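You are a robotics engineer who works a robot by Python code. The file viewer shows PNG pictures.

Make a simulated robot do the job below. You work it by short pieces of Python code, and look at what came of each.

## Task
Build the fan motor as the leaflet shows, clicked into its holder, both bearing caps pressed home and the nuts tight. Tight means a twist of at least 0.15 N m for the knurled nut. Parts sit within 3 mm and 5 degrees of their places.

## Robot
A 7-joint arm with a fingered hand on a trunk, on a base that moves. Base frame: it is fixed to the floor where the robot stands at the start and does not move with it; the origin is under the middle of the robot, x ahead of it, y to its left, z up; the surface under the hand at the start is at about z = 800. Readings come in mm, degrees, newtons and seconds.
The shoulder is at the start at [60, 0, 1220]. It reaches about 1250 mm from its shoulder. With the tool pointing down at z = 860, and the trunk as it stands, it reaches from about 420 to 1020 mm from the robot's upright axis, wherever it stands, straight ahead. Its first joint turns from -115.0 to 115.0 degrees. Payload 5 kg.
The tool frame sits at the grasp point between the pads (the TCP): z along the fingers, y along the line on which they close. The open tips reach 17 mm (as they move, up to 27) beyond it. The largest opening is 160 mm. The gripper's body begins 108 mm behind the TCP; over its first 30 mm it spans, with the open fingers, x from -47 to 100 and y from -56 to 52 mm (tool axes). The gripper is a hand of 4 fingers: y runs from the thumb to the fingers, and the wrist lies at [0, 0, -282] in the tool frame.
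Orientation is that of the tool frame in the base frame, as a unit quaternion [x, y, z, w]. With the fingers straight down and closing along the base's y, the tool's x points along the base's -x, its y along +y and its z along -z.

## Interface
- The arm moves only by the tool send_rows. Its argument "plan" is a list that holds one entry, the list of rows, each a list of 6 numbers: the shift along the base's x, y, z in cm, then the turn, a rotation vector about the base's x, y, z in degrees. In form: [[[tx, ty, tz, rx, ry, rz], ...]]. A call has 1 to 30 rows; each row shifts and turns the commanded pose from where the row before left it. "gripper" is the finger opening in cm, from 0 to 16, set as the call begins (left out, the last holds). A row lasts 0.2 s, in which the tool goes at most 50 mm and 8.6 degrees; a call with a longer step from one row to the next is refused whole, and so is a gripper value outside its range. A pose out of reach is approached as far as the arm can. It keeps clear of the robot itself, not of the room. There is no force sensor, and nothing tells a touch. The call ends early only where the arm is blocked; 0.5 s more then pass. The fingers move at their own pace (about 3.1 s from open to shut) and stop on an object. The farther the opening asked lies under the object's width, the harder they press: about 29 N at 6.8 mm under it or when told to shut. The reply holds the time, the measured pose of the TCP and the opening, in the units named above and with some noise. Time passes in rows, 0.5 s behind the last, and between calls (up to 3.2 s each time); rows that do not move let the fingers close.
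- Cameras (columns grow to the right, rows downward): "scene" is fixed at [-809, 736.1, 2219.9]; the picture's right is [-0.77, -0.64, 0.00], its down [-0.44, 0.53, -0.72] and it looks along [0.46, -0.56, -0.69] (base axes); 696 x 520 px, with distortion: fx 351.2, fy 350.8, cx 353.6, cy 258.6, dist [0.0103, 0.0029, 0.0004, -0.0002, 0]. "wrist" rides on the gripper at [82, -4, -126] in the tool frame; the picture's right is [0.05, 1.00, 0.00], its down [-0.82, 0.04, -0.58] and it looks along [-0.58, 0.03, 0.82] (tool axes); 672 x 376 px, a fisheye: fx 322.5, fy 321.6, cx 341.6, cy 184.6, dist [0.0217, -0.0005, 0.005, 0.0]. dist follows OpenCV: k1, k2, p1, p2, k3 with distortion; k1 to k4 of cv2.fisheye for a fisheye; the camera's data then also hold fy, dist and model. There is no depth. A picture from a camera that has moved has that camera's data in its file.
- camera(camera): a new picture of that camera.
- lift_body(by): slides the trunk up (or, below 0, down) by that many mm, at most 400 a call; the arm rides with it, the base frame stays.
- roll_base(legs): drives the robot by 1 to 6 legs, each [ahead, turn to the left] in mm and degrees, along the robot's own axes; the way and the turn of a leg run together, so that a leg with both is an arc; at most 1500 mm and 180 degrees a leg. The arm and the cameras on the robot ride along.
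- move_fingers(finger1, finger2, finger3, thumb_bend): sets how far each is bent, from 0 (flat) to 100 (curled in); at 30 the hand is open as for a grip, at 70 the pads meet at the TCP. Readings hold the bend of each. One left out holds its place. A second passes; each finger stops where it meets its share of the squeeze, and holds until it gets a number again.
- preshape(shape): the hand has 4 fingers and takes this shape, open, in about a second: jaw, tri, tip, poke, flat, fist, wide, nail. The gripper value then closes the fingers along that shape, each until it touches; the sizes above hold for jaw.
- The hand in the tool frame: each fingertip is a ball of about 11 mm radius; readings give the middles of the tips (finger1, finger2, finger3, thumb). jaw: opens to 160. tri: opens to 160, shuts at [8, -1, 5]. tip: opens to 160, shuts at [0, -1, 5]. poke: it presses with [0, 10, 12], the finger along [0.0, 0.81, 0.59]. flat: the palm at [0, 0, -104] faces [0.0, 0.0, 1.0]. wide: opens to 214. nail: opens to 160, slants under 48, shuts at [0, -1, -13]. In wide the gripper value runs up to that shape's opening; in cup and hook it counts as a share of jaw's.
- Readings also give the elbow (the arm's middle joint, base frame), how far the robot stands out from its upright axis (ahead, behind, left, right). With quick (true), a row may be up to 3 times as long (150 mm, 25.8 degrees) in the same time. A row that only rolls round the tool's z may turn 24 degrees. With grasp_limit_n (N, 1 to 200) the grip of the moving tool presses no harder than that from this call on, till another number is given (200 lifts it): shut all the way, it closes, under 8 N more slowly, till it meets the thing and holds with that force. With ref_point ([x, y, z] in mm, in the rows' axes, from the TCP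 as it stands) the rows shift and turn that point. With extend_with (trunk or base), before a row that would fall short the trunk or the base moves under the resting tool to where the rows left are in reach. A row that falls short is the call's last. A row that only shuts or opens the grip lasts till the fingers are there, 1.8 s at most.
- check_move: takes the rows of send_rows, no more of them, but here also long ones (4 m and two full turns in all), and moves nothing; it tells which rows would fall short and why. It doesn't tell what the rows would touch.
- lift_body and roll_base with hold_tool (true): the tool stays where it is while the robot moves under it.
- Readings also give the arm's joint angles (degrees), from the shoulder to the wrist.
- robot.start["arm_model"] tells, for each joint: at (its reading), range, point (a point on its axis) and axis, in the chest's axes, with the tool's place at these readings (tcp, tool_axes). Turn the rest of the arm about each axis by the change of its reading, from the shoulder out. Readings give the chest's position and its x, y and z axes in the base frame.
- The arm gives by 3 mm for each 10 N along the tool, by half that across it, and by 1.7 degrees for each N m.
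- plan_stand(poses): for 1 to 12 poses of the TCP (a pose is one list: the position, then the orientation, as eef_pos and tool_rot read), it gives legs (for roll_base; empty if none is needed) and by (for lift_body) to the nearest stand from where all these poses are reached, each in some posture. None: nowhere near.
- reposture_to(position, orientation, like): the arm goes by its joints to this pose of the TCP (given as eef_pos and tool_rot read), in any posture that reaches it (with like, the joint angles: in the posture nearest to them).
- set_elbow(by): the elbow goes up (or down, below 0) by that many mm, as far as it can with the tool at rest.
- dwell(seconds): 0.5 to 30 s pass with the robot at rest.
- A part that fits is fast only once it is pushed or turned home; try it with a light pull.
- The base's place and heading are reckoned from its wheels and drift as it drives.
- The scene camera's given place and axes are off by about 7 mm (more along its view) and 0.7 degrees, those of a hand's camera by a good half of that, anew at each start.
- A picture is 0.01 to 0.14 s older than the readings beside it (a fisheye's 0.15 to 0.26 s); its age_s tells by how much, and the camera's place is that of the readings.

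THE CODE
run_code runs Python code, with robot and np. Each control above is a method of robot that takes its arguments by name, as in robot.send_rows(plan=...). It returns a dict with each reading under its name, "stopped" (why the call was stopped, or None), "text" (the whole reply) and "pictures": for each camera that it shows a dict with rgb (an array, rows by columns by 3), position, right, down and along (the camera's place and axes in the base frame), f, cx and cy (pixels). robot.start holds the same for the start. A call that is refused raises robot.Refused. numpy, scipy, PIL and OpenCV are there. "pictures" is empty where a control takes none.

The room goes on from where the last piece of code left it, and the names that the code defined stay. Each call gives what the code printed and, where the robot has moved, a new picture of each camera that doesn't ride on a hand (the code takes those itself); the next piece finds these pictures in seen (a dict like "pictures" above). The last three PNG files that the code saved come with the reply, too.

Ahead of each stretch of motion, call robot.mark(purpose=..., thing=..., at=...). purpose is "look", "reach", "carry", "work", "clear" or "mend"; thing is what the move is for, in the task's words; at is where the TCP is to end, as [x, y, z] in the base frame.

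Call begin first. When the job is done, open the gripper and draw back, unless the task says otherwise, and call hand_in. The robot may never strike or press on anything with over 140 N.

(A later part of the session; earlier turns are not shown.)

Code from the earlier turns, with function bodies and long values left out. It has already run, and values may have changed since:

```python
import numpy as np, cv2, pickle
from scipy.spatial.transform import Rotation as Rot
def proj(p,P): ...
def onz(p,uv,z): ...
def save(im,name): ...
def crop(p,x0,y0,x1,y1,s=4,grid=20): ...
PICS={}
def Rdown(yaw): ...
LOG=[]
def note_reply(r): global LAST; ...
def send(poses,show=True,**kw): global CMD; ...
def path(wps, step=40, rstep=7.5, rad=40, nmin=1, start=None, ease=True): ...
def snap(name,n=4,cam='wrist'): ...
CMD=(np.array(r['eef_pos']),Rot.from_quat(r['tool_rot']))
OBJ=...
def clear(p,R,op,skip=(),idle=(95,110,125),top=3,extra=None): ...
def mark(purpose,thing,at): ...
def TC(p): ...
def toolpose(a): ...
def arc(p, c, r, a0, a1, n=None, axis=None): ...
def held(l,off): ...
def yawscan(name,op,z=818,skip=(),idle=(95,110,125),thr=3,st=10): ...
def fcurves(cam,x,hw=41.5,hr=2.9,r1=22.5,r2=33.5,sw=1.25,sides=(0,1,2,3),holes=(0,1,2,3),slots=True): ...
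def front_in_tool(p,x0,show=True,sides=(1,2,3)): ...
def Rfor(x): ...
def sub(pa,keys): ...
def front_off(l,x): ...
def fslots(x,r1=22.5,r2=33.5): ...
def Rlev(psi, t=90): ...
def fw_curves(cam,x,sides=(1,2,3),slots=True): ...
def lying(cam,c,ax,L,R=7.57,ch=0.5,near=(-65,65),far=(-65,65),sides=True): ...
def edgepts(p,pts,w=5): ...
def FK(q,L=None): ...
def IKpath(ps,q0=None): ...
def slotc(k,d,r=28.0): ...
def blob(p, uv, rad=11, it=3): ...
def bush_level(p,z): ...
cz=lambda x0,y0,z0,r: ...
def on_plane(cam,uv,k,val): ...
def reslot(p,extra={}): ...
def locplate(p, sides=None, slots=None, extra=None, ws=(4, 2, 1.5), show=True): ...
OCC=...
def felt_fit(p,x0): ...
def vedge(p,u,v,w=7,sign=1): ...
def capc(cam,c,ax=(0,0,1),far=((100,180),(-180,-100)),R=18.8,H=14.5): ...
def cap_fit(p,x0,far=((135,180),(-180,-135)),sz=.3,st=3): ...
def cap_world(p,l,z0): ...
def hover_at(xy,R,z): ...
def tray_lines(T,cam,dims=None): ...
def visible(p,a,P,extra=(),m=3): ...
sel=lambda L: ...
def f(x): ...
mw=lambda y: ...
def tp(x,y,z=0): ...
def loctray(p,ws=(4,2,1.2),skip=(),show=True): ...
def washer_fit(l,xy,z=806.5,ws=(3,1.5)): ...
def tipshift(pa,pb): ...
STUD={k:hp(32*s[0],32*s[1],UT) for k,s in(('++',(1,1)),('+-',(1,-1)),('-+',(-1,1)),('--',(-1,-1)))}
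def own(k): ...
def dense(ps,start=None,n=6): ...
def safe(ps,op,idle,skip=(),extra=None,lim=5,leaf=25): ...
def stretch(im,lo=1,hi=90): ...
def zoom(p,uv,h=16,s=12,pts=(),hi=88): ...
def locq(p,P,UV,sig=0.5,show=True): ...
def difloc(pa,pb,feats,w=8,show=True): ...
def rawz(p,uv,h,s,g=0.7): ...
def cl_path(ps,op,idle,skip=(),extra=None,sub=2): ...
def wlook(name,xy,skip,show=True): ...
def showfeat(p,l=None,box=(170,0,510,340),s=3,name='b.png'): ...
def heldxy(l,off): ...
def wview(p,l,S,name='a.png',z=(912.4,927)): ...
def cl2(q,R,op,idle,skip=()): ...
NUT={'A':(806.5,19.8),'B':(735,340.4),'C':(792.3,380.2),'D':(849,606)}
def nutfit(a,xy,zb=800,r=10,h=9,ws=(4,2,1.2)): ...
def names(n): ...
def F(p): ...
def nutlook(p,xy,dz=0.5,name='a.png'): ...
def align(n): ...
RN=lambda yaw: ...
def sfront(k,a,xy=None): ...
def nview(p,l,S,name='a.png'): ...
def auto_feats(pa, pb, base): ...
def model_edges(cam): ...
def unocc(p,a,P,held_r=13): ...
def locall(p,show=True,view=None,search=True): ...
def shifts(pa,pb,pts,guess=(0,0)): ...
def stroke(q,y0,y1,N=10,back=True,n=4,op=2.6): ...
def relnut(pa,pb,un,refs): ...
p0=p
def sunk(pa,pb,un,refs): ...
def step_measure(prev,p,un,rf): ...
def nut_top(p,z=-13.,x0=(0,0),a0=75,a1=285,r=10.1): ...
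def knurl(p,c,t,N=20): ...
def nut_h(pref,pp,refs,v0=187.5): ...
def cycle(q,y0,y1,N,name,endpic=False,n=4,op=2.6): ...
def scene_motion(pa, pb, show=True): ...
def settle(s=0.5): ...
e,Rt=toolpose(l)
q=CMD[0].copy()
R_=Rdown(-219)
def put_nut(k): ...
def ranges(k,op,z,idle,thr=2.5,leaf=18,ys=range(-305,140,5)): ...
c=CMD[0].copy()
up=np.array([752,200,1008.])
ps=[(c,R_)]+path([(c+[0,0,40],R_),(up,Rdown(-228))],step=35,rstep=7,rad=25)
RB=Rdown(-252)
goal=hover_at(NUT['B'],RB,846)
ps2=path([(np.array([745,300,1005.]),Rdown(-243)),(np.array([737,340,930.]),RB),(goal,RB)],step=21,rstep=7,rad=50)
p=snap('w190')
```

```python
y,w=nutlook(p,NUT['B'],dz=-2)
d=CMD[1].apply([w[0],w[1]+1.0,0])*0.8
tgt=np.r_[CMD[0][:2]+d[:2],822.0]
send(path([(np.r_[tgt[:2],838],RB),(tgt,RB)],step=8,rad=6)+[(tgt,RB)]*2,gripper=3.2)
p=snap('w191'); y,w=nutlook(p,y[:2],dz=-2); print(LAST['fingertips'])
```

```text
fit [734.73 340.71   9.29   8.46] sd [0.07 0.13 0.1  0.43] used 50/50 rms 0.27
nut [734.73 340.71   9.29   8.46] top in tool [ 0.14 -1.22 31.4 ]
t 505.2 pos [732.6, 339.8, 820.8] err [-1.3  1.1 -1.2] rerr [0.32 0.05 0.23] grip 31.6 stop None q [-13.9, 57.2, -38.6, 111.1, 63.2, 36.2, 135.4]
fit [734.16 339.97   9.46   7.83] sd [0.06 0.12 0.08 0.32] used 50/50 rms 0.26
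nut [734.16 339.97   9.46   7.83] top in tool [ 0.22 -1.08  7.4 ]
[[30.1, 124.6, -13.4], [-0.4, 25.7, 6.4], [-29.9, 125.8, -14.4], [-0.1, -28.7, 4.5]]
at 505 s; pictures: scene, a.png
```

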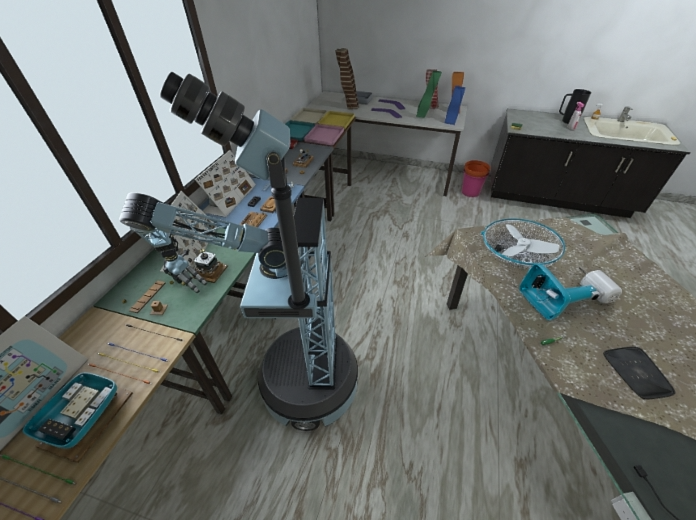

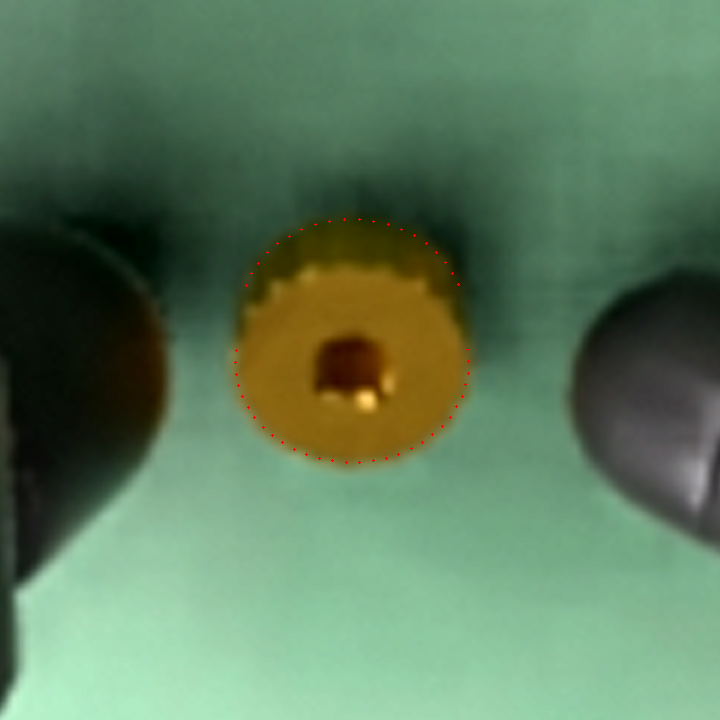

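```python
q=CMD[0]+CMD[1].apply([0.1,-0.9,0]); q[2]=819.0
send([(q+[0,0,1.2],RB),(q,RB)])
send([(q,RB)]*4,gripper=0,grasp_limit_n=10)
pg=snap('w192'); print(LAST['fingertips'])
mark('carry','knurled nut',np.r_[STUD['-+'][:2],935])
send([(q+[0,0,dz],RB) for dz in (4,11,19,27,34)])
p=snap('w193'); print(LAST['fingertips'])
save(np.hstack([rawz(pg,(340,165),45,6,.8),rawz(p,(340,165),45,6,.8)]),'a.png')
```

```text
t 505.8 pos [733.5, 341.6, 818.0] err [-1.3  2.7 -1. ] rerr [ 0.25 -0.04  0.23] grip 32.0 stop None q [-13.8, 57.3, -38.5, 111.0, 63.3, 36.0, 135.4]
t 507.1 pos [734.1, 340.6, 818.8] err [-0.7  1.7 -0.2] rerr [ 0.14 -0.39  0.14] grip 16.0 stop None q [-13.8, 57.3, -38.5, 110.9, 63.4, 35.9, 135.3]
[[29.2, 118.9, -9.5], [-0.1, 15.9, 6.3], [-30.0, 120.9, -10.6], [-0.5, -20.3, 4.0]]
t 508.5 pos [733.7, 340.4, 852.2] err [-1.1  1.5 -0.8] rerr [ 0.28 -0.2   0.14] grip 16.0 stop None q [-15.4, 54.6, -40.9, 111.9, 60.5, 38.1, 137.5]
[[29.6, 101.5, 3.4], [-0.1, 15.9, 6.3], [-30.2, 94.7, 3.9], [-0.5, -20.3, 4.0]]
at 509 s; pictures: scene, a.png
```

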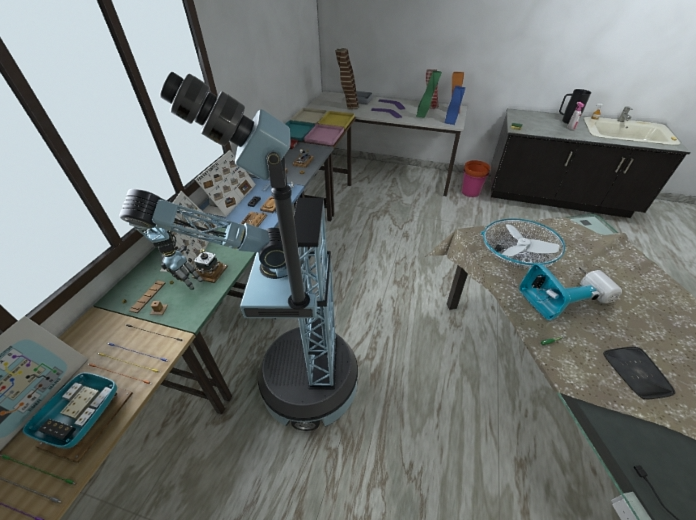

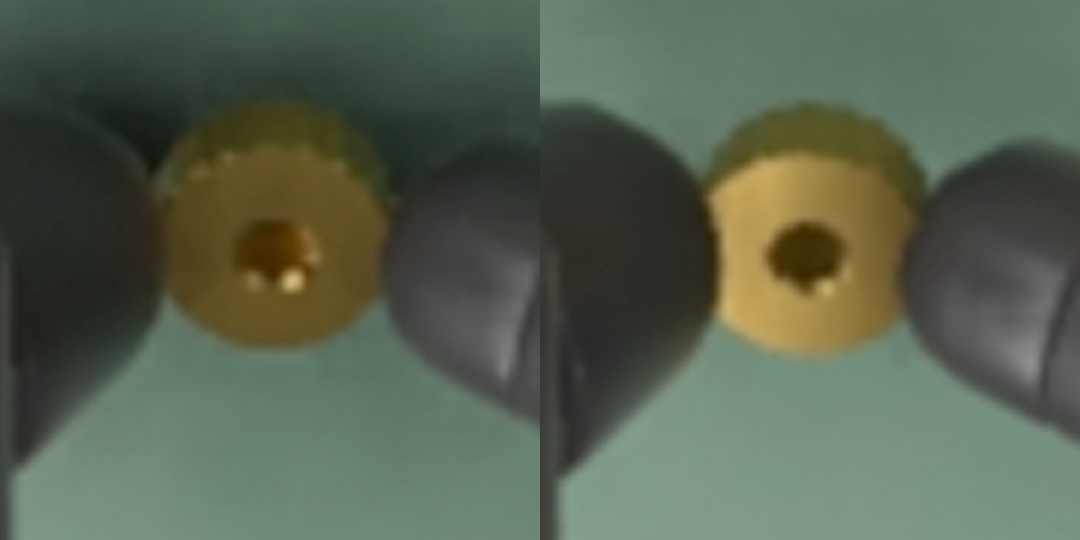

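```python
t=TC(p); NT=np.ravel(onz(t,np.array([340.0,162.7]),5.5)); NB=NT+[0,0,12.5]; print(NT,NB)
del OBJ['nutB']
S=STUD['-+'][:2]; R0=Rdown(-163)
goal=np.r_[S,941]-R0.apply(NB)+[0.8,-1.5,0]
ps=path([(np.array([712,325,935.]),Rdown(-232)),(np.r_[goal[0]-4,goal[1]+22,992],Rdown(-180)),(np.r_[goal[:2],975],R0),(goal,R0)],step=32,rstep=7.8,rad=35)
safe(ps,16,(95,110),extra=[[0,0,11,10]])
send(ps+[ps[-1]]*2)
p=snap('w194'); showfeat(p)
```

```text
[ 0.71531553 -0.47055622  5.5       ] [ 0.71531553 -0.47055622 18.        ]
14 rows [(4.5, 'stud1'), (12.7, 'fplate'), (19.4, 'fcap'), (19.7, 'shaft'), (26.1, 'stator')]
Traceback (most recent call last):
  File "code324", line 7, in <module>
    safe(ps,16,(95,110),extra=[[0,0,11,10]])
    ~~~~^^^^^^^^^^^^^^^^^^^^^^^^^^^^^^^^^^^^
  File "code226", line 17, in safe
    assert c[0][0]>lim and dl>leaf,('too close',c,dl)
           ^^^^^^^^^^^^^^^^^^^^^^^
AssertionError: ('too close', [(4.5, 'stud1'), (12.7, 'fplate'), (19.4, 'fcap'), (19.7, 'shaft'), (26.1, 'stator')], 63.1)
at 509 s; pictures: none, as the robot has not moved
```

```python
ps=path([(np.array([728,335,930.]),Rdown(-240)),(np.array([695,285,990.]),Rdown(-212)),(np.r_[goal[0]-2,goal[1]+10,996],Rdown(-172)),(np.r_[goal[:2],975],R0),(goal,R0)],step=32,rstep=7.8,rad=35)
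print([(q_.round().tolist(),)+clear(q_,R,16,idle=(95,110),top=1,extra=[[0,0,11,10]])[0] for q_,R in ps])
safe(ps,16,(95,110),extra=[[0,0,11,10]],lim=9)
send(ps+[ps[-1]]*2)
p=snap('w194'); showfeat(p)
```

```text
[([733.0, 338.0, 869.0], 38.1, 'hblock'), ([731.0, 336.0, 900.0], 37.4, 'fplate'), ([725.0, 330.0, 929.0], 27.8, 'fplate'), ([718.0, 320.0, 948.0], 19.7, 'stud1'), ([709.0, 306.0, 964.0], 22.4, 'stud1'), ([700.0, 292.0, 979.0], 28.4, 'shaft'), ([693.0, 277.0, 987.0], 26.2, 'shaft'), ([688.0, 266.0, 991.0], 26.5, 'shaft'), ([683.0, 254.0, 993.0], 31.2, 'shaft'), ([678.0, 241.0, 994.0], 32.2, 'shaft'), ([675.0, 231.0, 994.0], 28.0, 'shaft'), ([671.0, 219.0, 991.0], 25.0, 'shaft'), ([671.0, 208.0, 975.0], 20.1, 'shaft'), ([671.0, 207.0, 959.0], 11.0, 'stud1')]
14 rows [(11.0, 'stud1'), (19.4, 'fcap'), (19.7, 'shaft'), (24.1, 'fplate'), (29.6, 'fseat')]
t 512.3 pos [670.6, 209.4, 956.4] err [-0.4  1.9 -2.6] rerr [0.11 0.02 0.02] grip 16.0 stop None q [1.6, 31.4, -30.0, 127.8, 33.6, 28.5, 55.9]
at 512 s; pictures: scene, b.png
```

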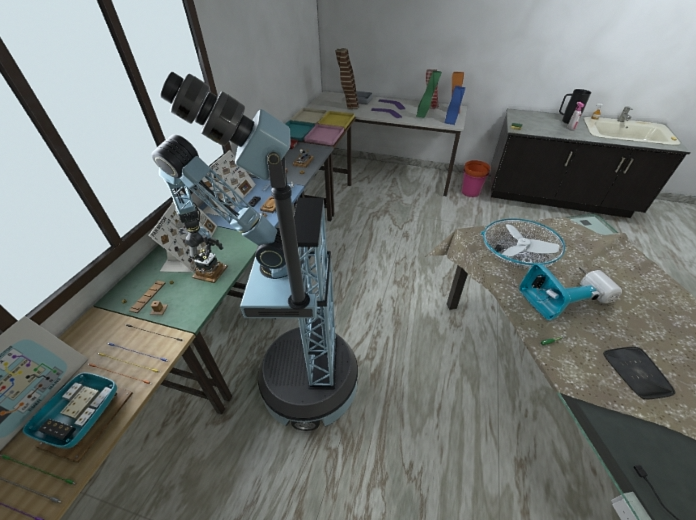

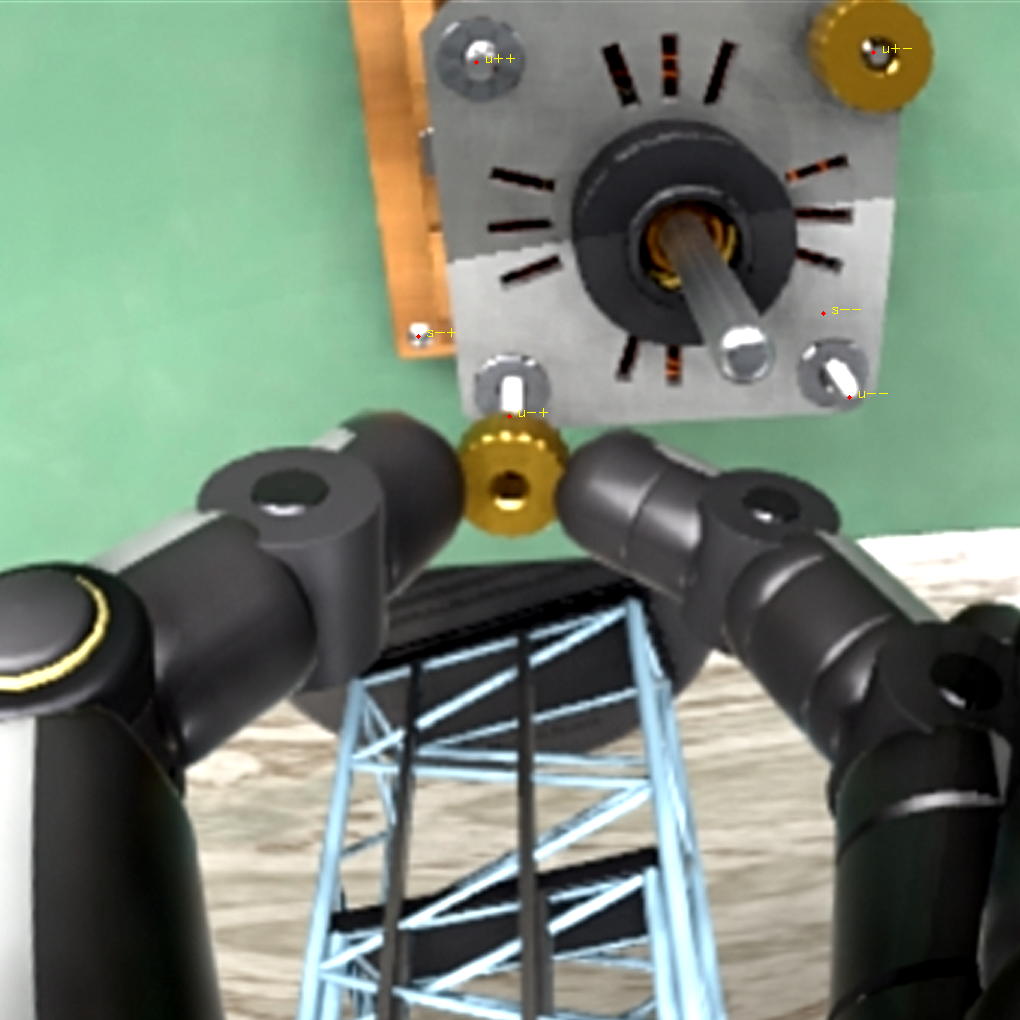

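```python
OCC+= [(np.r_[STUD['+-'][:2],z],11) for z in (920,926)]
l=locplate(p,extra=[(np.array([0,0,10.]),12)],ws=(3,2,1.2)); held(l,NB); print(S,'tcp',toolpose(l)[0].round(1))
h=heldxy(l,NB); print('tool offset to stud',R0.inv().apply(np.r_[S-h[:2],0]).round(2))
pts=[proj(l,arc(l,[S[0],S[1],913.6],7.35,0,360,24)),proj(l,arc(l,[S[0],S[1],913.6],2.5,0,360,12))]
save(np.hstack([zoom(p,(340,148),36,8,pts=pts,hi=99),zoom(p,(460,36),36,8,pts=[proj(l,arc(l,np.r_[STUD['+-'][:2]+[-.75,-.35],927],9.6,0,360,24))],hi=99)]),'a.png')
```

```text
fit [ 0.13  0.69 -0.28 -0.39  0.1   0.07] sd [0.18 0.19 0.28 0.24 0.19 0.07] used 91/92 rms 0.22
held point [671.32 210.2  939.13] from axis [-41.88  16.36] in holder axes [-31.27  32.3 ] tilt [0.17 0.26]
[670.77943649 209.61831777] tcp [670.8 209.6 957.1]
tool offset to stud [-0.69  0.4   0.  ]
at 512 s; pictures: a.png
```

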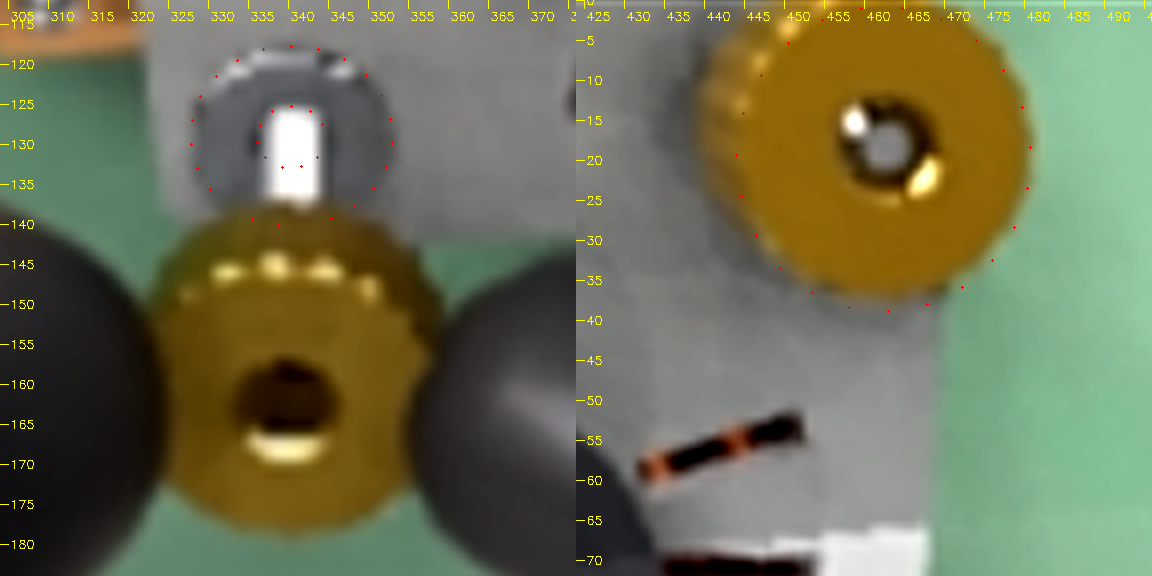

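```python
t0=CMD[0]+R0.apply([-0.7,0.35,0])
send([(np.r_[t0[:2],z],R0) for z in (956,952,949,948,948,948)])
p=snap('w195'); l=locplate(p,extra=[(np.array([0,0,10.]),12)],ws=(3,2,1.2)); held(l,NB)
h=heldxy(l,NB); print('tool offset to stud',R0.inv().apply(np.r_[S-h[:2],0]).round(2))
```

```text
t 513.7 pos [670.2, 208.8, 947.0] err [-0.3  1.9 -1. ] rerr [0.21 0.15 0.02] grip 16.0 stop None q [2.6, 32.4, -28.8, 127.9, 34.7, 27.4, 54.9]
fit [ 0.62 -0.33 -0.23 -0.12 -0.12  0.03] sd [0.15 0.12 0.27 0.19 0.21 0.06] used 87/87 rms 0.23
held point [670.91 209.86 928.68] from axis [-42.29  16.02] in holder axes [-31.78  32.17] tilt [ 0.04 -0.04]
tool offset to stud [-0.19  0.2   0.  ]
at 514 s; pictures: scene
```

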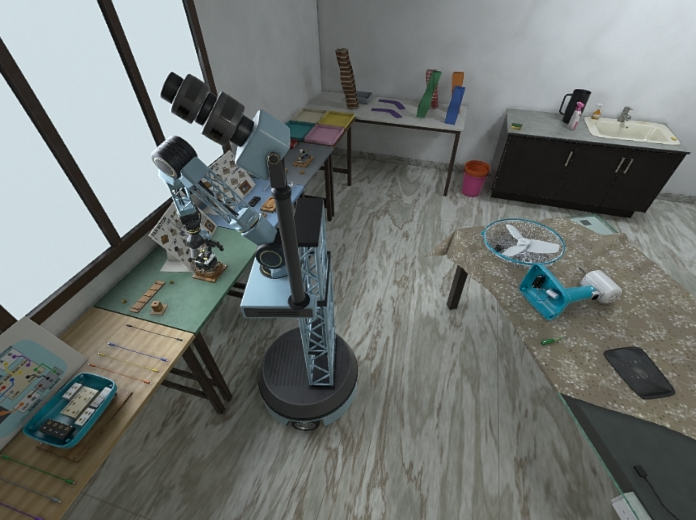

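```python
t0=CMD[0]+R0.apply([-0.15,0.15,0])
send([(np.r_[t0[:2],z],R0) for z in (946.3,944.3,942,939.5,937,935,935,935)])
pb=p; p=snap('w196'); l=locplate(p,extra=[(np.array([0,0,10.]),12)],ws=(3,2,1.2)); held(l,NB); print('tcp',toolpose(l)[0].round(1))
print('nut',shifts(pb,p,[((340,163),14)]))
save(np.hstack([zoom(pb,(340,155),40,6,hi=99),zoom(p,(340,155),40,6,hi=99)]),'a.png')
```

```text
t 515.4 pos [669.1, 208.9, 935.8] err [-1.3  2.2  0.8] rerr [0.21 0.15 0.02] grip 16.1 stop None q [3.9, 33.5, -27.4, 127.9, 35.9, 26.2, 53.7]
fit [ 0.79  0.72  0.16 -0.06 -0.18  0.05] sd [0.21 0.11 0.41 0.16 0.43 0.08] used 75/78 rms 0.27
held point [671.05 209.91 917.39] from axis [-42.14  16.06] in holder axes [-31.63  32.15] tilt [-0.02 -0.17]
tcp [670.5 209.2 935.4]
nut [[1.01, 1.47]]
at 515 s; pictures: scene, a.png
```

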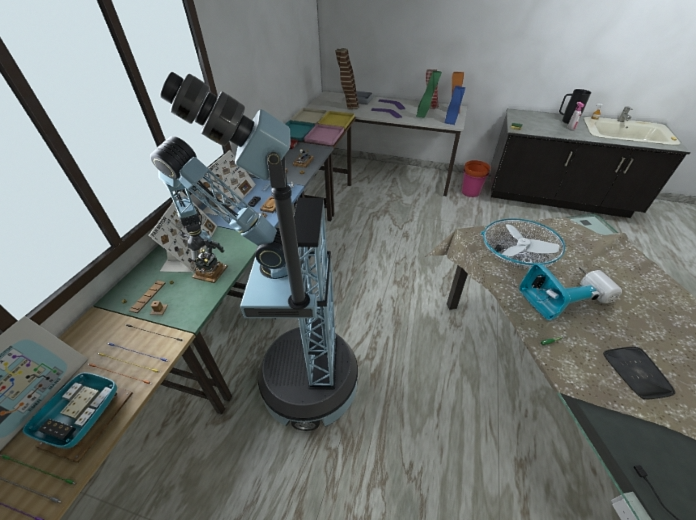

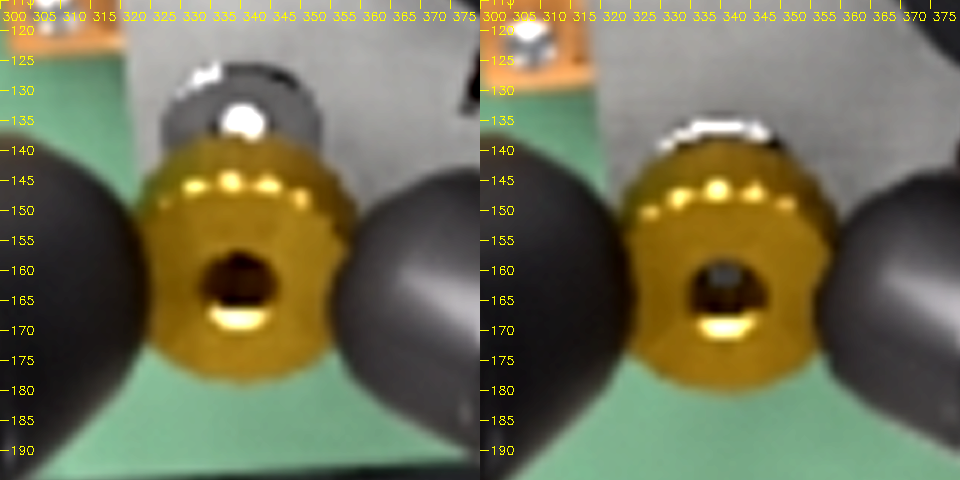

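```python
mark('work','knurled nut',np.r_[CMD[0][:2],931.3])
c0=CMD[0]+CMD[1].apply([0.5,-0.1,0])   # the stud's axis in commanded coordinates
q=c0.copy()
ys=np.linspace(-163,-240,8)[1:]
ps=[(c0-Rdown(y).apply([0.5,-0.1,0]),Rdown(y)) for y in ys] if False else [(CMD[0].copy(),Rdown(y)) for y in ys]
safe(ps,16,(95,110),skip=('stud%d'%own('-+'),'fplate','coil'),lim=2)
send(ps)
q=np.r_[c0[:2],933.5]
ps=[(CMD[0].copy(),Rdown(-240)),(q,Rdown(-233))]+[(q,Rdown(y)) for y in (-211,-189,-168,-161,-161,-161)]
safe(ps,29,(110,125),skip=('stud%d'%own('-+'),'fplate','coil'),lim=2)
send(ps,gripper=2.9)
p0=snap('n2_0'); print(LAST['fingertips'])
l=locplate(p0,extra=[(np.array([0,0,6.]),12)],ws=(3,2,1.2)); e,Rt=toolpose(l); print('tcp',e.round(1),'stud in tool',Rt.inv().apply(np.r_[S,931]-e).round(2))
save(zoom(p0,(340,160),48,8,hi=99),'a.png')
```

```text
7 rows [(2.1, 'fcap'), (8.7, 'fseat'), (12.1, 'shaft'), (24.2, 'stud0'), (25.0, 'stator')]
t 517.4 pos [668.6, 209.3, 935.6] err [-1.8  2.6  0.6] rerr [ 0.41  0.03 -0.  ] grip 16.5 stop None q [-10.9, 39.9, -45.6, 128.0, 54.9, 34.6, 114.1]
8 rows [(0.9, 'fcap'), (7.7, 'fseat'), (13.3, 'shaft'), (18.5, 'stud0'), (21.6, 'stud3')]
Traceback (most recent call last):
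  File "code329", line 11, in <module>
    safe(ps,29,(110,125),skip=('stud%d'%own('-+'),'fplate','coil'),lim=2)
    ~~~~^^^^^^^^^^^^^^^^^^^^^^^^^^^^^^^^^^^^^^^^^^^^^^^^^^^^^^^^^^^^^^^^^
  File "code226", line 17, in safe
    assert c[0][0]>lim and dl>leaf,('too close',c,dl)
           ^^^^^^^^^^^^^^^^^^^^^^^
AssertionError: ('too close', [(0.9, 'fcap'), (7.7, 'fseat'), (13.3, 'shaft'), (18.5, 'stud0'), (21.6, 'stud3')], 137.2)
at 517 s; pictures: scene
```

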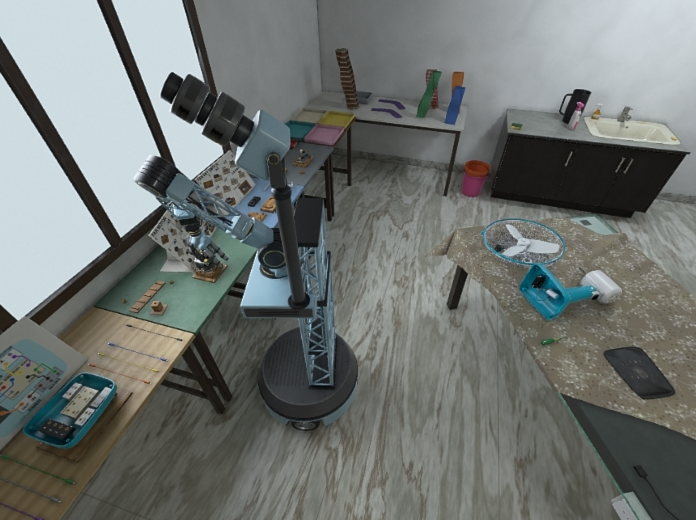

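```python
def strokeclear(k,ys,z,op): return [(y,)+clear(np.r_[STUD[k][:2],z],Rdown(y),op,skip=('stud%d'%own(k),'nut'+k,'fplate','coil'),idle=(95,125),top=1)[0] for y in ys]
print(strokeclear('-+',(-158,-162,-235,-238,-241),932,28),strokeclear('-+',(-158,-162,-235,-238,-241),929.5,15))
assert min(c[1] for c in strokeclear('-+',(-161,-240),932,29))>2
ps=[(CMD[0].copy(),Rdown(-240)),(q,Rdown(-233))]+[(q,Rdown(y)) for y in (-211,-189,-168,-161,-161,-161)]
send(ps,gripper=2.9)
p0=snap('n2_0'); print(LAST['fingertips'])
l=locplate(p0,extra=[(np.array([0,0,6.]),12)],ws=(3,2,1.2)); e,Rt=toolpose(l); print('tcp',e.round(1),'stud in tool',Rt.inv().apply(np.r_[S,931]-e).round(2))
save(zoom(p0,(340,160),48,8,hi=99),'a.png')
```

```text
[(-158, 3.6, 'fcap'), (-162, 5.5, 'fcap'), (-235, 5.3, 'fcap'), (-238, 3.9, 'fcap'), (-241, 2.5, 'fcap')] [(-158, 4.5, 'fcap'), (-162, 5.9, 'fcap'), (-235, 5.3, 'fcap'), (-238, 4.2, 'fcap'), (-241, 3.1, 'fcap')]
t 520.3 pos [670.2, 207.9, 932.6] err [-0.6  0.9 -0.9] rerr [-0.11 -0.02  0.  ] grip 30.5 stop None q [3.5, 33.8, -27.6, 127.9, 35.8, 25.9, 52.1]
[[29.6, 122.8, -13.0], [-0.4, 25.0, 6.4], [-29.7, 123.4, -12.2], [0.0, -27.2, 3.6]]
fit [-0.    1.23 -0.52 -0.37 -0.08  0.26] sd [0.12 0.1  0.28 0.22 0.21 0.07] used 75/75 rms 0.21
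tcp [670.3 209.2 932.1] stud in tool [ 0.57 -0.28  1.06]
at 520 s; pictures: scene, a.png
```

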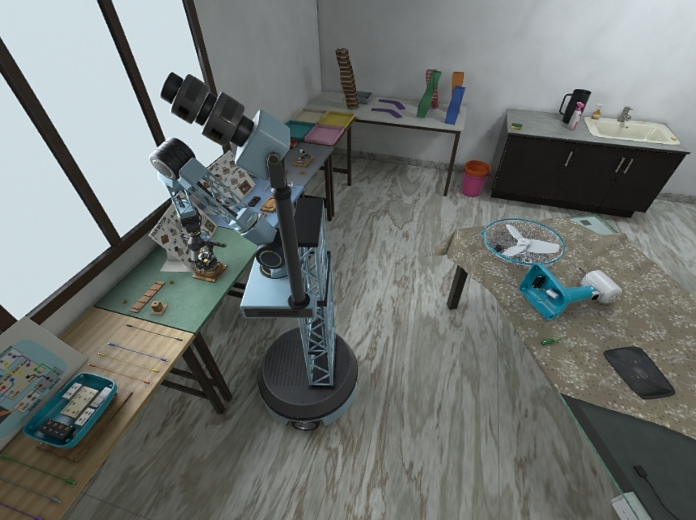

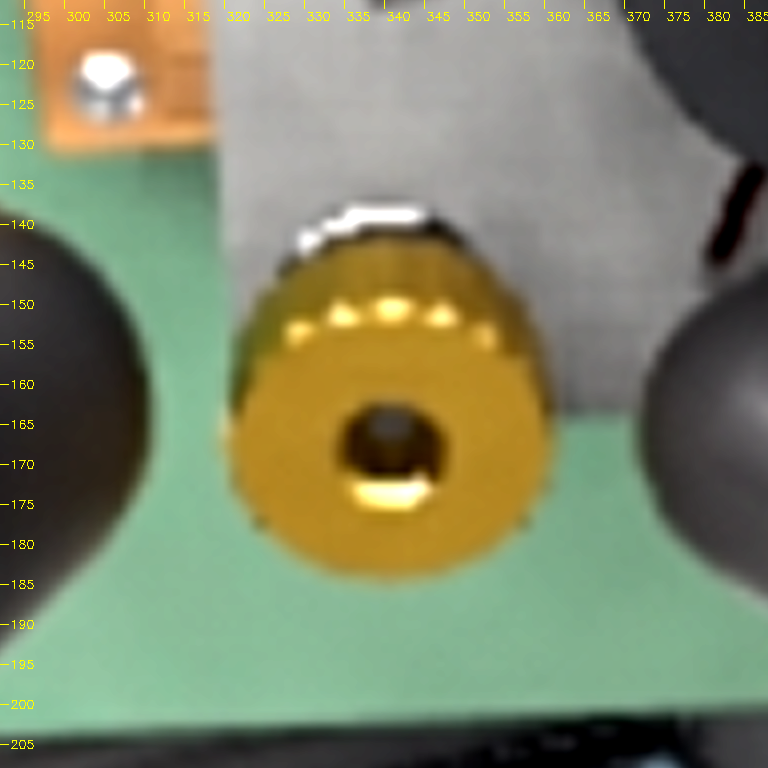

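```python
def rundown(q,y0,y1,n,zend,N=10,op=2.9,rows=4):
    ys=np.linspace(y0,y1,rows+1); log=[]
    for i in range(n):
        q=np.r_[q[:2],max(q[2]-0.16*abs(y1-y0)/78,zend)]
        send([(q,Rdown(y)) for y in ys],gripper=0,grasp_limit_n=N,show=False); assert not LAST['stopped'],LAST['stopped']
        log.append((LAST['grip_width'],round(LAST['eef_pos'][2]-q[2],1)))
        send([(q,Rdown(y)) for y in list(ys[::-1])+([y0]*3 if i==n-1 else [])],gripper=op,show=False); assert not LAST['stopped'],LAST['stopped']
    print('t',LAST['t'],log); return q
q=rundown(q+Rdown(-200).apply([0.3,0,0]),-161,-239,14,931.3)
p=snap('n2_14')
l=locplate(p,extra=[(np.array([0,0,6.]),12)],ws=(3,2,1.2)); e,Rt=toolpose(l); print('tcp',e.round(1),'stud in tool',Rt.inv().apply(np.r_[S,928]-e).round(2))
save(np.hstack([zoom(p0,(340,160),40,6,hi=99),zoom(p,(340,160),40,6,hi=99)]),'a.png')
```

```text
t 612.1 [(14.8, np.float64(-1.1)), (11.4, np.float64(-1.3)), (8.9, np.float64(-1.2)), (12.8, np.float64(-0.6)), (11.4, np.float64(-0.3)), (12.2, np.float64(0.4)), (11.8, np.float64(-0.9)), (12.0, np.float64(0.2)), (12.5, np.float64(0.5)), (8.2, np.float64(-1.4)), (16.4, np.float64(-1.1)), (13.2, np.float64(-0.5)), (10.3, np.float64(0.5)), (8.4, np.float64(-0.2))]
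fit [ 0.34  0.66  0.81  0.08 -0.07 -0.06] sd [0.11 0.09 0.3  0.21 0.2  0.08] used 66/74 rms 0.46
tcp [660.8 206.3 929. ] stud in tool [10.5  -0.01  0.77]
at 612 s; pictures: scene, a.png
```

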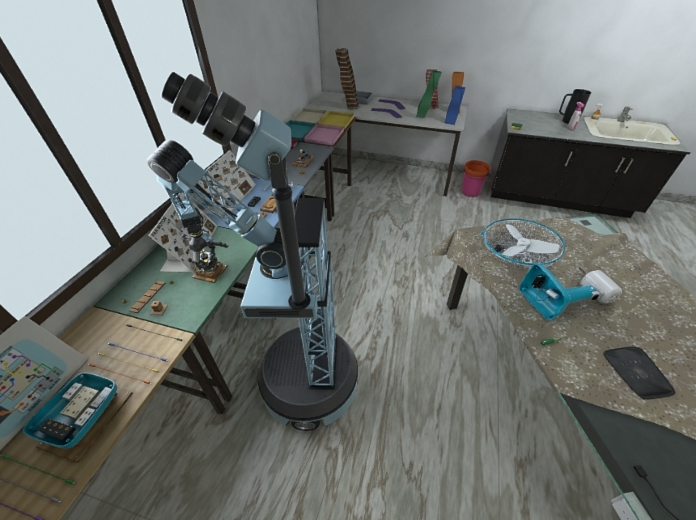

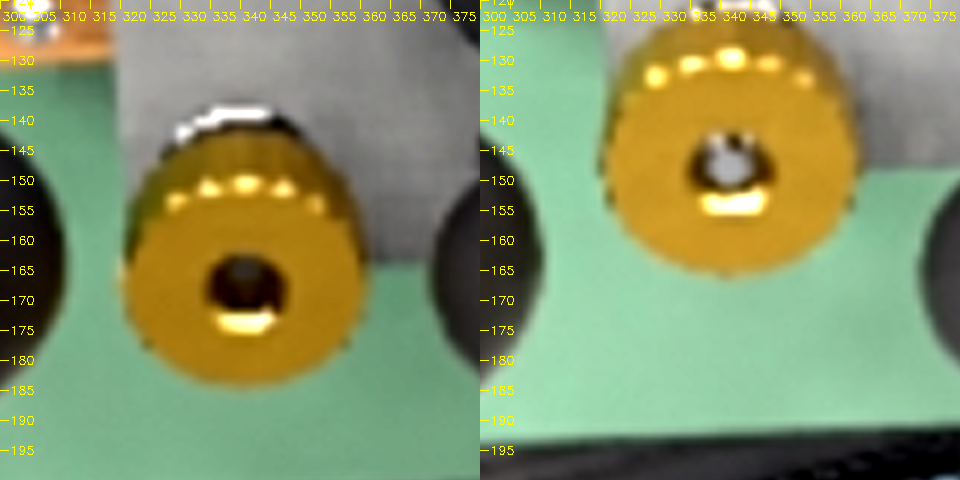

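```python
print(LAST['text'][:900]); print('CMD',CMD[0].round(2))
showfeat(p,l)
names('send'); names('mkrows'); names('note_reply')
```

```text
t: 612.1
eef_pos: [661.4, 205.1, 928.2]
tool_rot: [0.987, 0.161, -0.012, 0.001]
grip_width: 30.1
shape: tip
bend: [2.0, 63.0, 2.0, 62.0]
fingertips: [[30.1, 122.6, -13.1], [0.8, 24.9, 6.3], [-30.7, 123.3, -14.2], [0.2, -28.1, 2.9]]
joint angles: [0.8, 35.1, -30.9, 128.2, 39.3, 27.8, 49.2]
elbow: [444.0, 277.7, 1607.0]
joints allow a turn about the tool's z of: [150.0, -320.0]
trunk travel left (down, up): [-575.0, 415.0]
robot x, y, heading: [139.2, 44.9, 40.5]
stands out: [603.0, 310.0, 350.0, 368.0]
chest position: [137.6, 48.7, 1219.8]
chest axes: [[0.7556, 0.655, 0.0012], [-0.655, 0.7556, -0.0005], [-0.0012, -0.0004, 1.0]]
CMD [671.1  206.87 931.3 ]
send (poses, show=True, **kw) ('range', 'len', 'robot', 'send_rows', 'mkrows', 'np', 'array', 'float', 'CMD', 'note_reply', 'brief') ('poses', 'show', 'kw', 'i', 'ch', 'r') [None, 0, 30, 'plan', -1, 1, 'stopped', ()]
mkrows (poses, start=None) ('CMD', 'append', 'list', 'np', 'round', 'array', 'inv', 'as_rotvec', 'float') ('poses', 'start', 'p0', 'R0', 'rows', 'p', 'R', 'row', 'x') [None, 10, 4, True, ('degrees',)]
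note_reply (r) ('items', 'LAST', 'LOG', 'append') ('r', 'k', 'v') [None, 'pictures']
at 612 s; pictures: b.png
```

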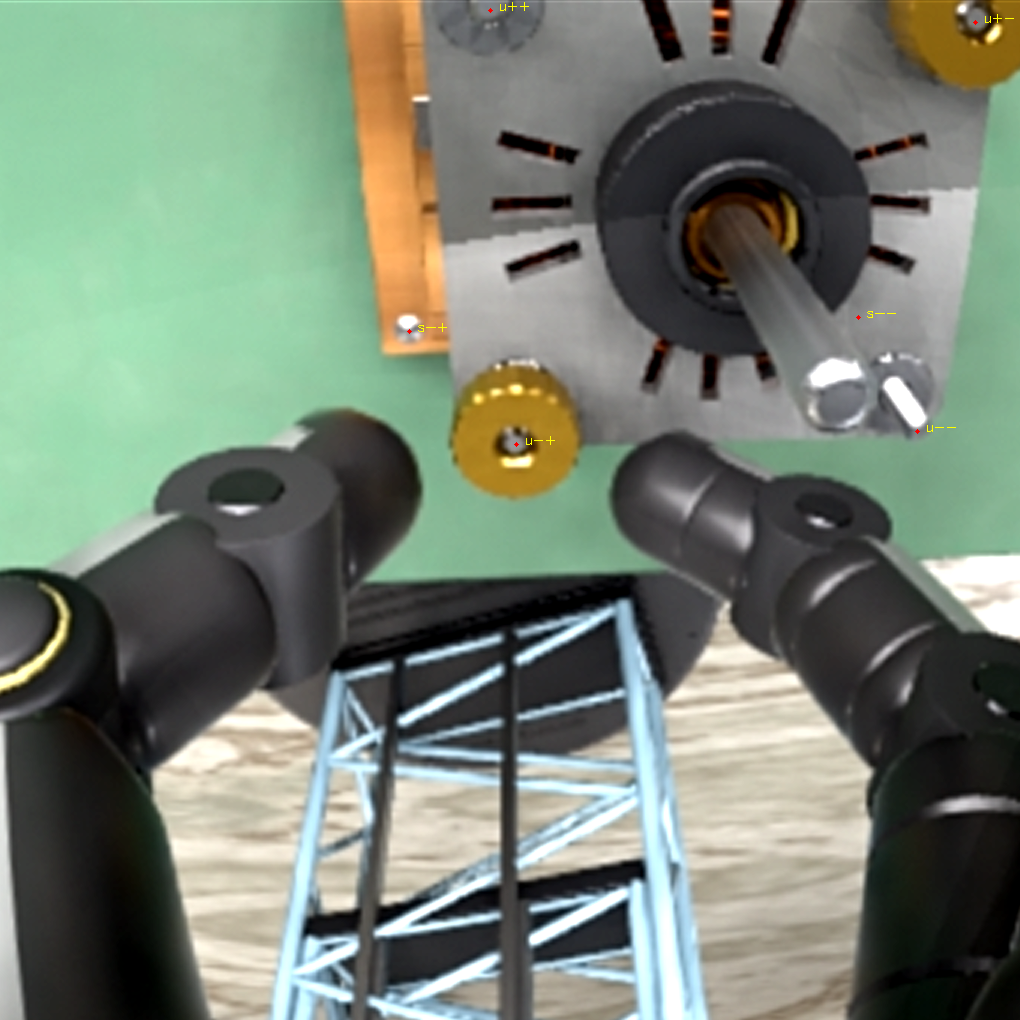

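```python
for r in LOG[-30:]:
    R=Rot.from_quat(r['tool_rot']); z=R.apply([0,0,1.])
    print(r['t'],r['eef_pos'],r['grip_width'],np.degrees(z[:2]).round(1),r['chest position'] if 'chest position' in r else '')
mark('mend','knurled nut',np.r_[q[:2],935])
R_=Rdown(-161); here=np.array([661.3,203.6,931.3])
ps=[(q+(here-q)*s,R_) for s in (.35,.7,1.)]+[(here+[0,0,2.5],R_),(here+[1,0.3,4.5],R_)]+[(here+(q-here)*s+[0,0,4.5],Rdown(y)) for s,y in ((.4,-163),(.75,-166),(1,-170),(1,-170),(1,-170))]
send(ps)
p=snap('n2_15')
l=locplate(p,extra=[(np.array([0,0,6.]),12)],ws=(3,2,1.2)); e,Rt=toolpose(l); print('tcp',e.round(1),'stud in tool',Rt.inv().apply(np.r_[S,928]-e).round(2)); showfeat(p,l)
```

```text
517.4 [668.6, 209.3, 935.6] 16.5 [-0.   0.4] [137.9, 49.8, 1219.4]
520.3 [670.2, 207.9, 932.6] 30.5 [ 0.  -0.1] [138.1, 49.6, 1219.4]
522.7 [670.2, 208.2, 932.2] 14.8 [0.  0.5] [137.9, 49.6, 1219.4]
525.4 [670.7, 209.6, 931.9] 30.2 [-0.   0.2] [137.7, 49.7, 1219.4]
527.6 [671.0, 209.3, 931.9] 11.4 [-0.   0.4] [139.8, 48.9, 1220.1]
530.4 [671.2, 209.5, 932.0] 30.1 [-0.3 -0.3] [139.6, 49.2, 1220.1]
532.5 [670.7, 207.8, 931.8] 8.9 [0.2 0.1] [139.8, 49.0, 1220.1]
535.0 [659.9, 203.0, 931.8] 29.0 [-1.2 -0.4] [136.6, 48.7, 1220.6]
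538.3 [672.5, 209.7, 932.3] 12.8 [-0.1  0.3] [139.2, 49.6, 1220.5]
540.7 [660.0, 202.9, 930.5] 29.8 [-1.4 -0.5] [136.9, 49.1, 1221.0]
544.1 [672.0, 209.8, 932.4] 11.4 [0.2 0.4] [139.6, 50.4, 1219.1]
546.6 [659.6, 205.0, 929.4] 29.2 [-1.4 -0.2] [135.5, 48.5, 1219.2]
549.6 [670.4, 212.8, 932.9] 12.2 [0.1 0.7] [138.7, 50.4, 1220.7]
551.9 [659.1, 203.3, 928.5] 28.4 [-1.5 -0.6] [137.6, 48.8, 1219.0]
555.1 [672.6, 210.3, 931.5] 11.8 [0.2 0.1] [138.8, 50.4, 1220.3]
557.6 [660.1, 206.0, 930.1] 29.8 [-1.3 -0.4] [137.4, 49.5, 1218.7]
561.0 [671.1, 212.4, 932.4] 12.0 [0.4 0.7] [139.1, 50.0, 1219.7]
563.5 [659.7, 204.5, 930.3] 29.4 [-1.1 -0.3] [135.5, 49.5, 1220.4]
567.5 [671.0, 213.9, 932.6] 12.5 [ 0.3 -0. ] [137.7, 51.4, 1221.3]
570.0 [660.3, 205.9, 929.3] 28.4 [-0.9 -0.1] [136.0, 49.1, 1219.3]
575.8 [667.5, 213.0, 930.5] 8.2 [-0.   0.2] [137.5, 50.2, 1220.4]
582.1 [661.6, 204.4, 929.0] 31.0 [-1.1 -0.1] [136.4, 48.8, 1219.4]
588.4 [671.5, 209.1, 930.6] 16.4 [0.3 0.5] [138.8, 50.2, 1219.2]
590.8 [660.9, 204.6, 929.2] 30.7 [-1.1 -0.1] [138.2, 49.6, 1219.8]
594.7 [671.0, 208.5, 931.1] 13.2 [0.2 0.3] [138.4, 49.5, 1219.9]
597.1 [661.0, 205.9, 929.4] 29.8 [-1.5 -0.2] [137.5, 50.0, 1220.6]
601.9 [669.2, 210.5, 931.9] 10.3 [-0.1  0.1] [139.5, 50.5, 1220.4]
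604.2 [659.5, 205.4, 929.2] 29.3 [-1.5 -0.2] [136.8, 49.9, 1219.6]
609.3 [665.1, 217.6, 931.1] 8.4 [-0.4  0.6] [138.5, 51.2, 1219.7]
612.1 [661.4, 205.1, 928.2] 30.1 [-1.3 -0.3] [137.6, 48.7, 1219.8]
t 614.4 pos [670.8, 209.0, 933.4] err [-0.3  2.1 -2.4] rerr [0.22 0.13 0.21] grip 29.6 stop None q [-0.5, 35.1, -32.7, 127.7, 41.7, 28.3, 55.4]
fit [-0.41  0.2  -0.32 -0.06 -0.03 -0.14] sd [0.08 0.07 0.18 0.14 0.14 0.05] used 85/87 rms 0.26
tcp [670.3 208.7 934.2] stud in tool [ 0.69 -0.84  6.16]
at 614 s; pictures: scene, b.png
```

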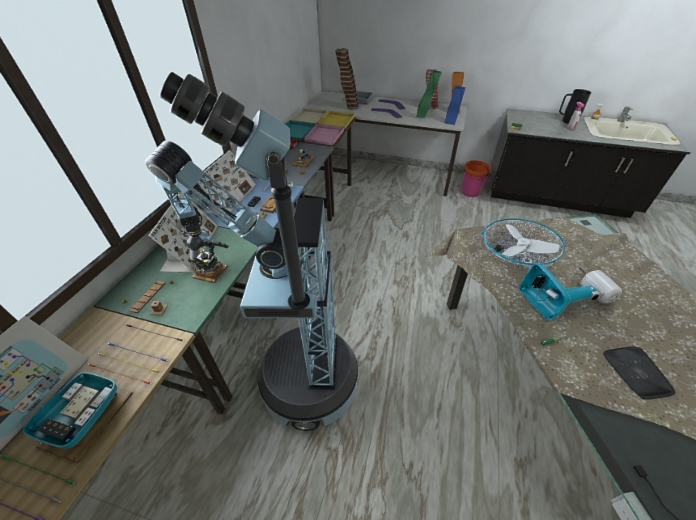

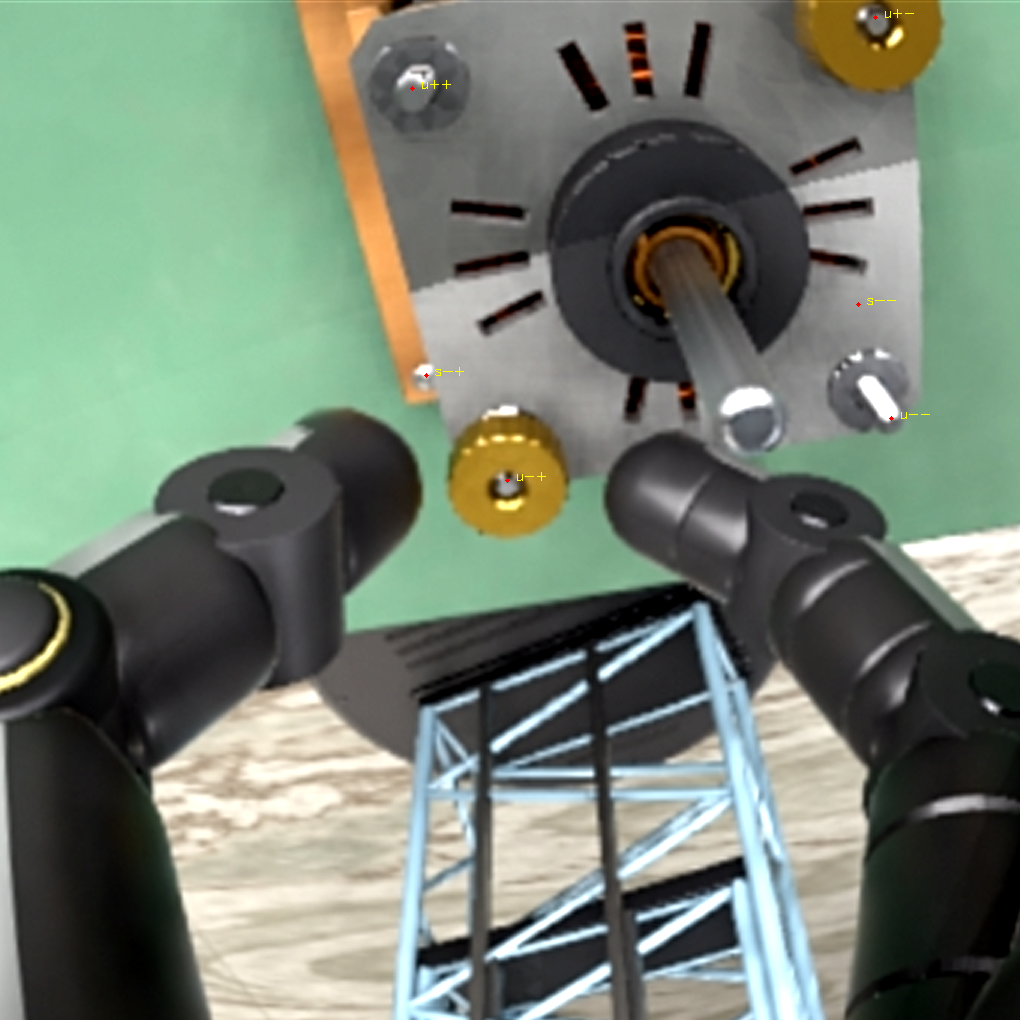

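```python
def guard(q,lim=4.0):
    er=np.array(LAST['eef_pos'])-q-[-0.5,1.7,-1.5]
    assert not LAST['stopped'] and np.hypot(*er[:2])<lim and er[2]<4,('off',er.round(1),LAST['stopped'])
    return er.round(1)
def cyc(q,y0,y1,N,name=None,op=2.9,rows=4,q0=None):
    ys=np.linspace(y0,y1,rows+1)
    send([(q,Rdown(y)) for y in ys],gripper=0,grasp_limit_n=N,show=False); g=LAST['grip_width']
    er=np.array(LAST['eef_pos'])-q-[-0.5,1.7,-1.5]
    send([(q,Rdown(y)) for y in list(ys[::-1])+([y0]*3 if name else [])],gripper=op,show=False); e2=guard(q)
    assert np.hypot(*er[:2])<5,('off in stroke',er)
    print('t',LAST['t'],'grip',g,er.round(1),e2)
    return snap(name) if name else None
q=CMD[0]+CMD[1].apply([0.55,-0.45,0]); q[2]=933.9
send([(q,Rdown(-170))]*4); guard(q)
k0=snap('n2_16')
k1=cyc(q,-170,-236,10,'n2_17')
save(np.hstack([zoom(g,(340,160),28,8,hi=99) for g in (k0,k1)]),'a.png')
```

```text
t 615.3 pos [671.1, 208.3, 932.1] err [-0.5  0.9 -1.8] rerr [0.1  0.12 0.21] grip 29.2 stop None q [-0.4, 35.3, -32.5, 127.7, 41.9, 28.1, 55.2]
t 620.4 grip 16.8 [ 0.1 -0.4 -0.6] [-0.8 -0.1 -1.2]
at 621 s; pictures: scene, a.png
```

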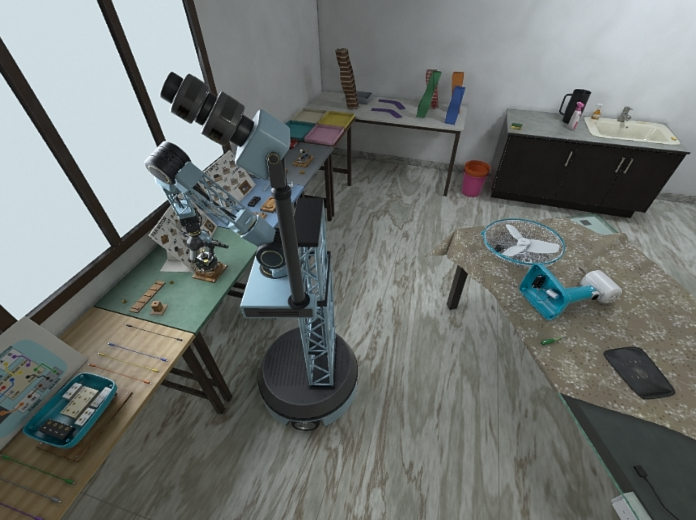

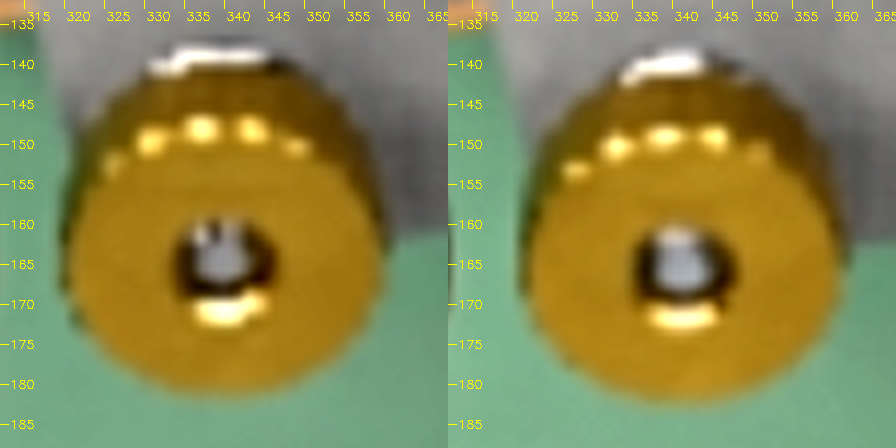

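```python
ql=q+CMD[1].apply([0,0.4,0]); ql[2]=930.8
send([(q,Rdown(-180)),(q+[0,0,-.5],Rdown(-188)),(ql+[0,0,1],Rdown(-191)),(ql,Rdown(-191))]); print(guard(ql))
send([(ql,Rdown(-191))]*5,gripper=0,grasp_limit_n=25); print(guard(ql),LAST['fingertips'])
g0=snap('t4_0')
send([(ql,Rdown(y)) for y in (-200,-200,-200,-200)]); print(guard(ql),LAST['fingertips'])
g1=snap('t4_1')
save(np.hstack([zoom(g,(340,163),30,8,hi=99) for g in (g0,g1)]),'a.png')
```

```text
t 622.0 pos [671.5, 208.0, 930.7] err [-0.1  1.  -0.1] rerr [ 0.13  0.1  -0.25] grip 30.0 stop None q [-4.6, 37.3, -37.6, 127.6, 47.7, 30.2, 71.7]
[ 0.4 -0.7  1.4]
t 624.1 pos [671.1, 207.8, 929.6] err [-0.5  0.8 -1.2] rerr [ 0.13  0.1  -0.14] grip 15.8 stop None q [-4.4, 37.4, -37.4, 127.6, 47.8, 30.1, 71.4]
[-0.  -0.9  0.3] [[29.9, 105.4, 0.2], [0.1, 12.9, 4.1], [-29.6, 105.0, -0.1], [0.2, -17.9, 2.6]]
t 625.1 pos [668.7, 208.8, 930.4] err [-2.9  1.8 -0.4] rerr [ 0.27  0.19 -0.15] grip 14.5 stop None q [-6.1, 38.0, -39.5, 127.7, 49.7, 31.2, 78.8]
[-2.4  0.1  1.1] [[30.5, 95.6, 4.0], [-0.7, 12.1, 3.7], [-30.2, 95.4, 4.2], [-0.4, -16.3, 2.2]]
at 625 s; pictures: scene, a.png
```

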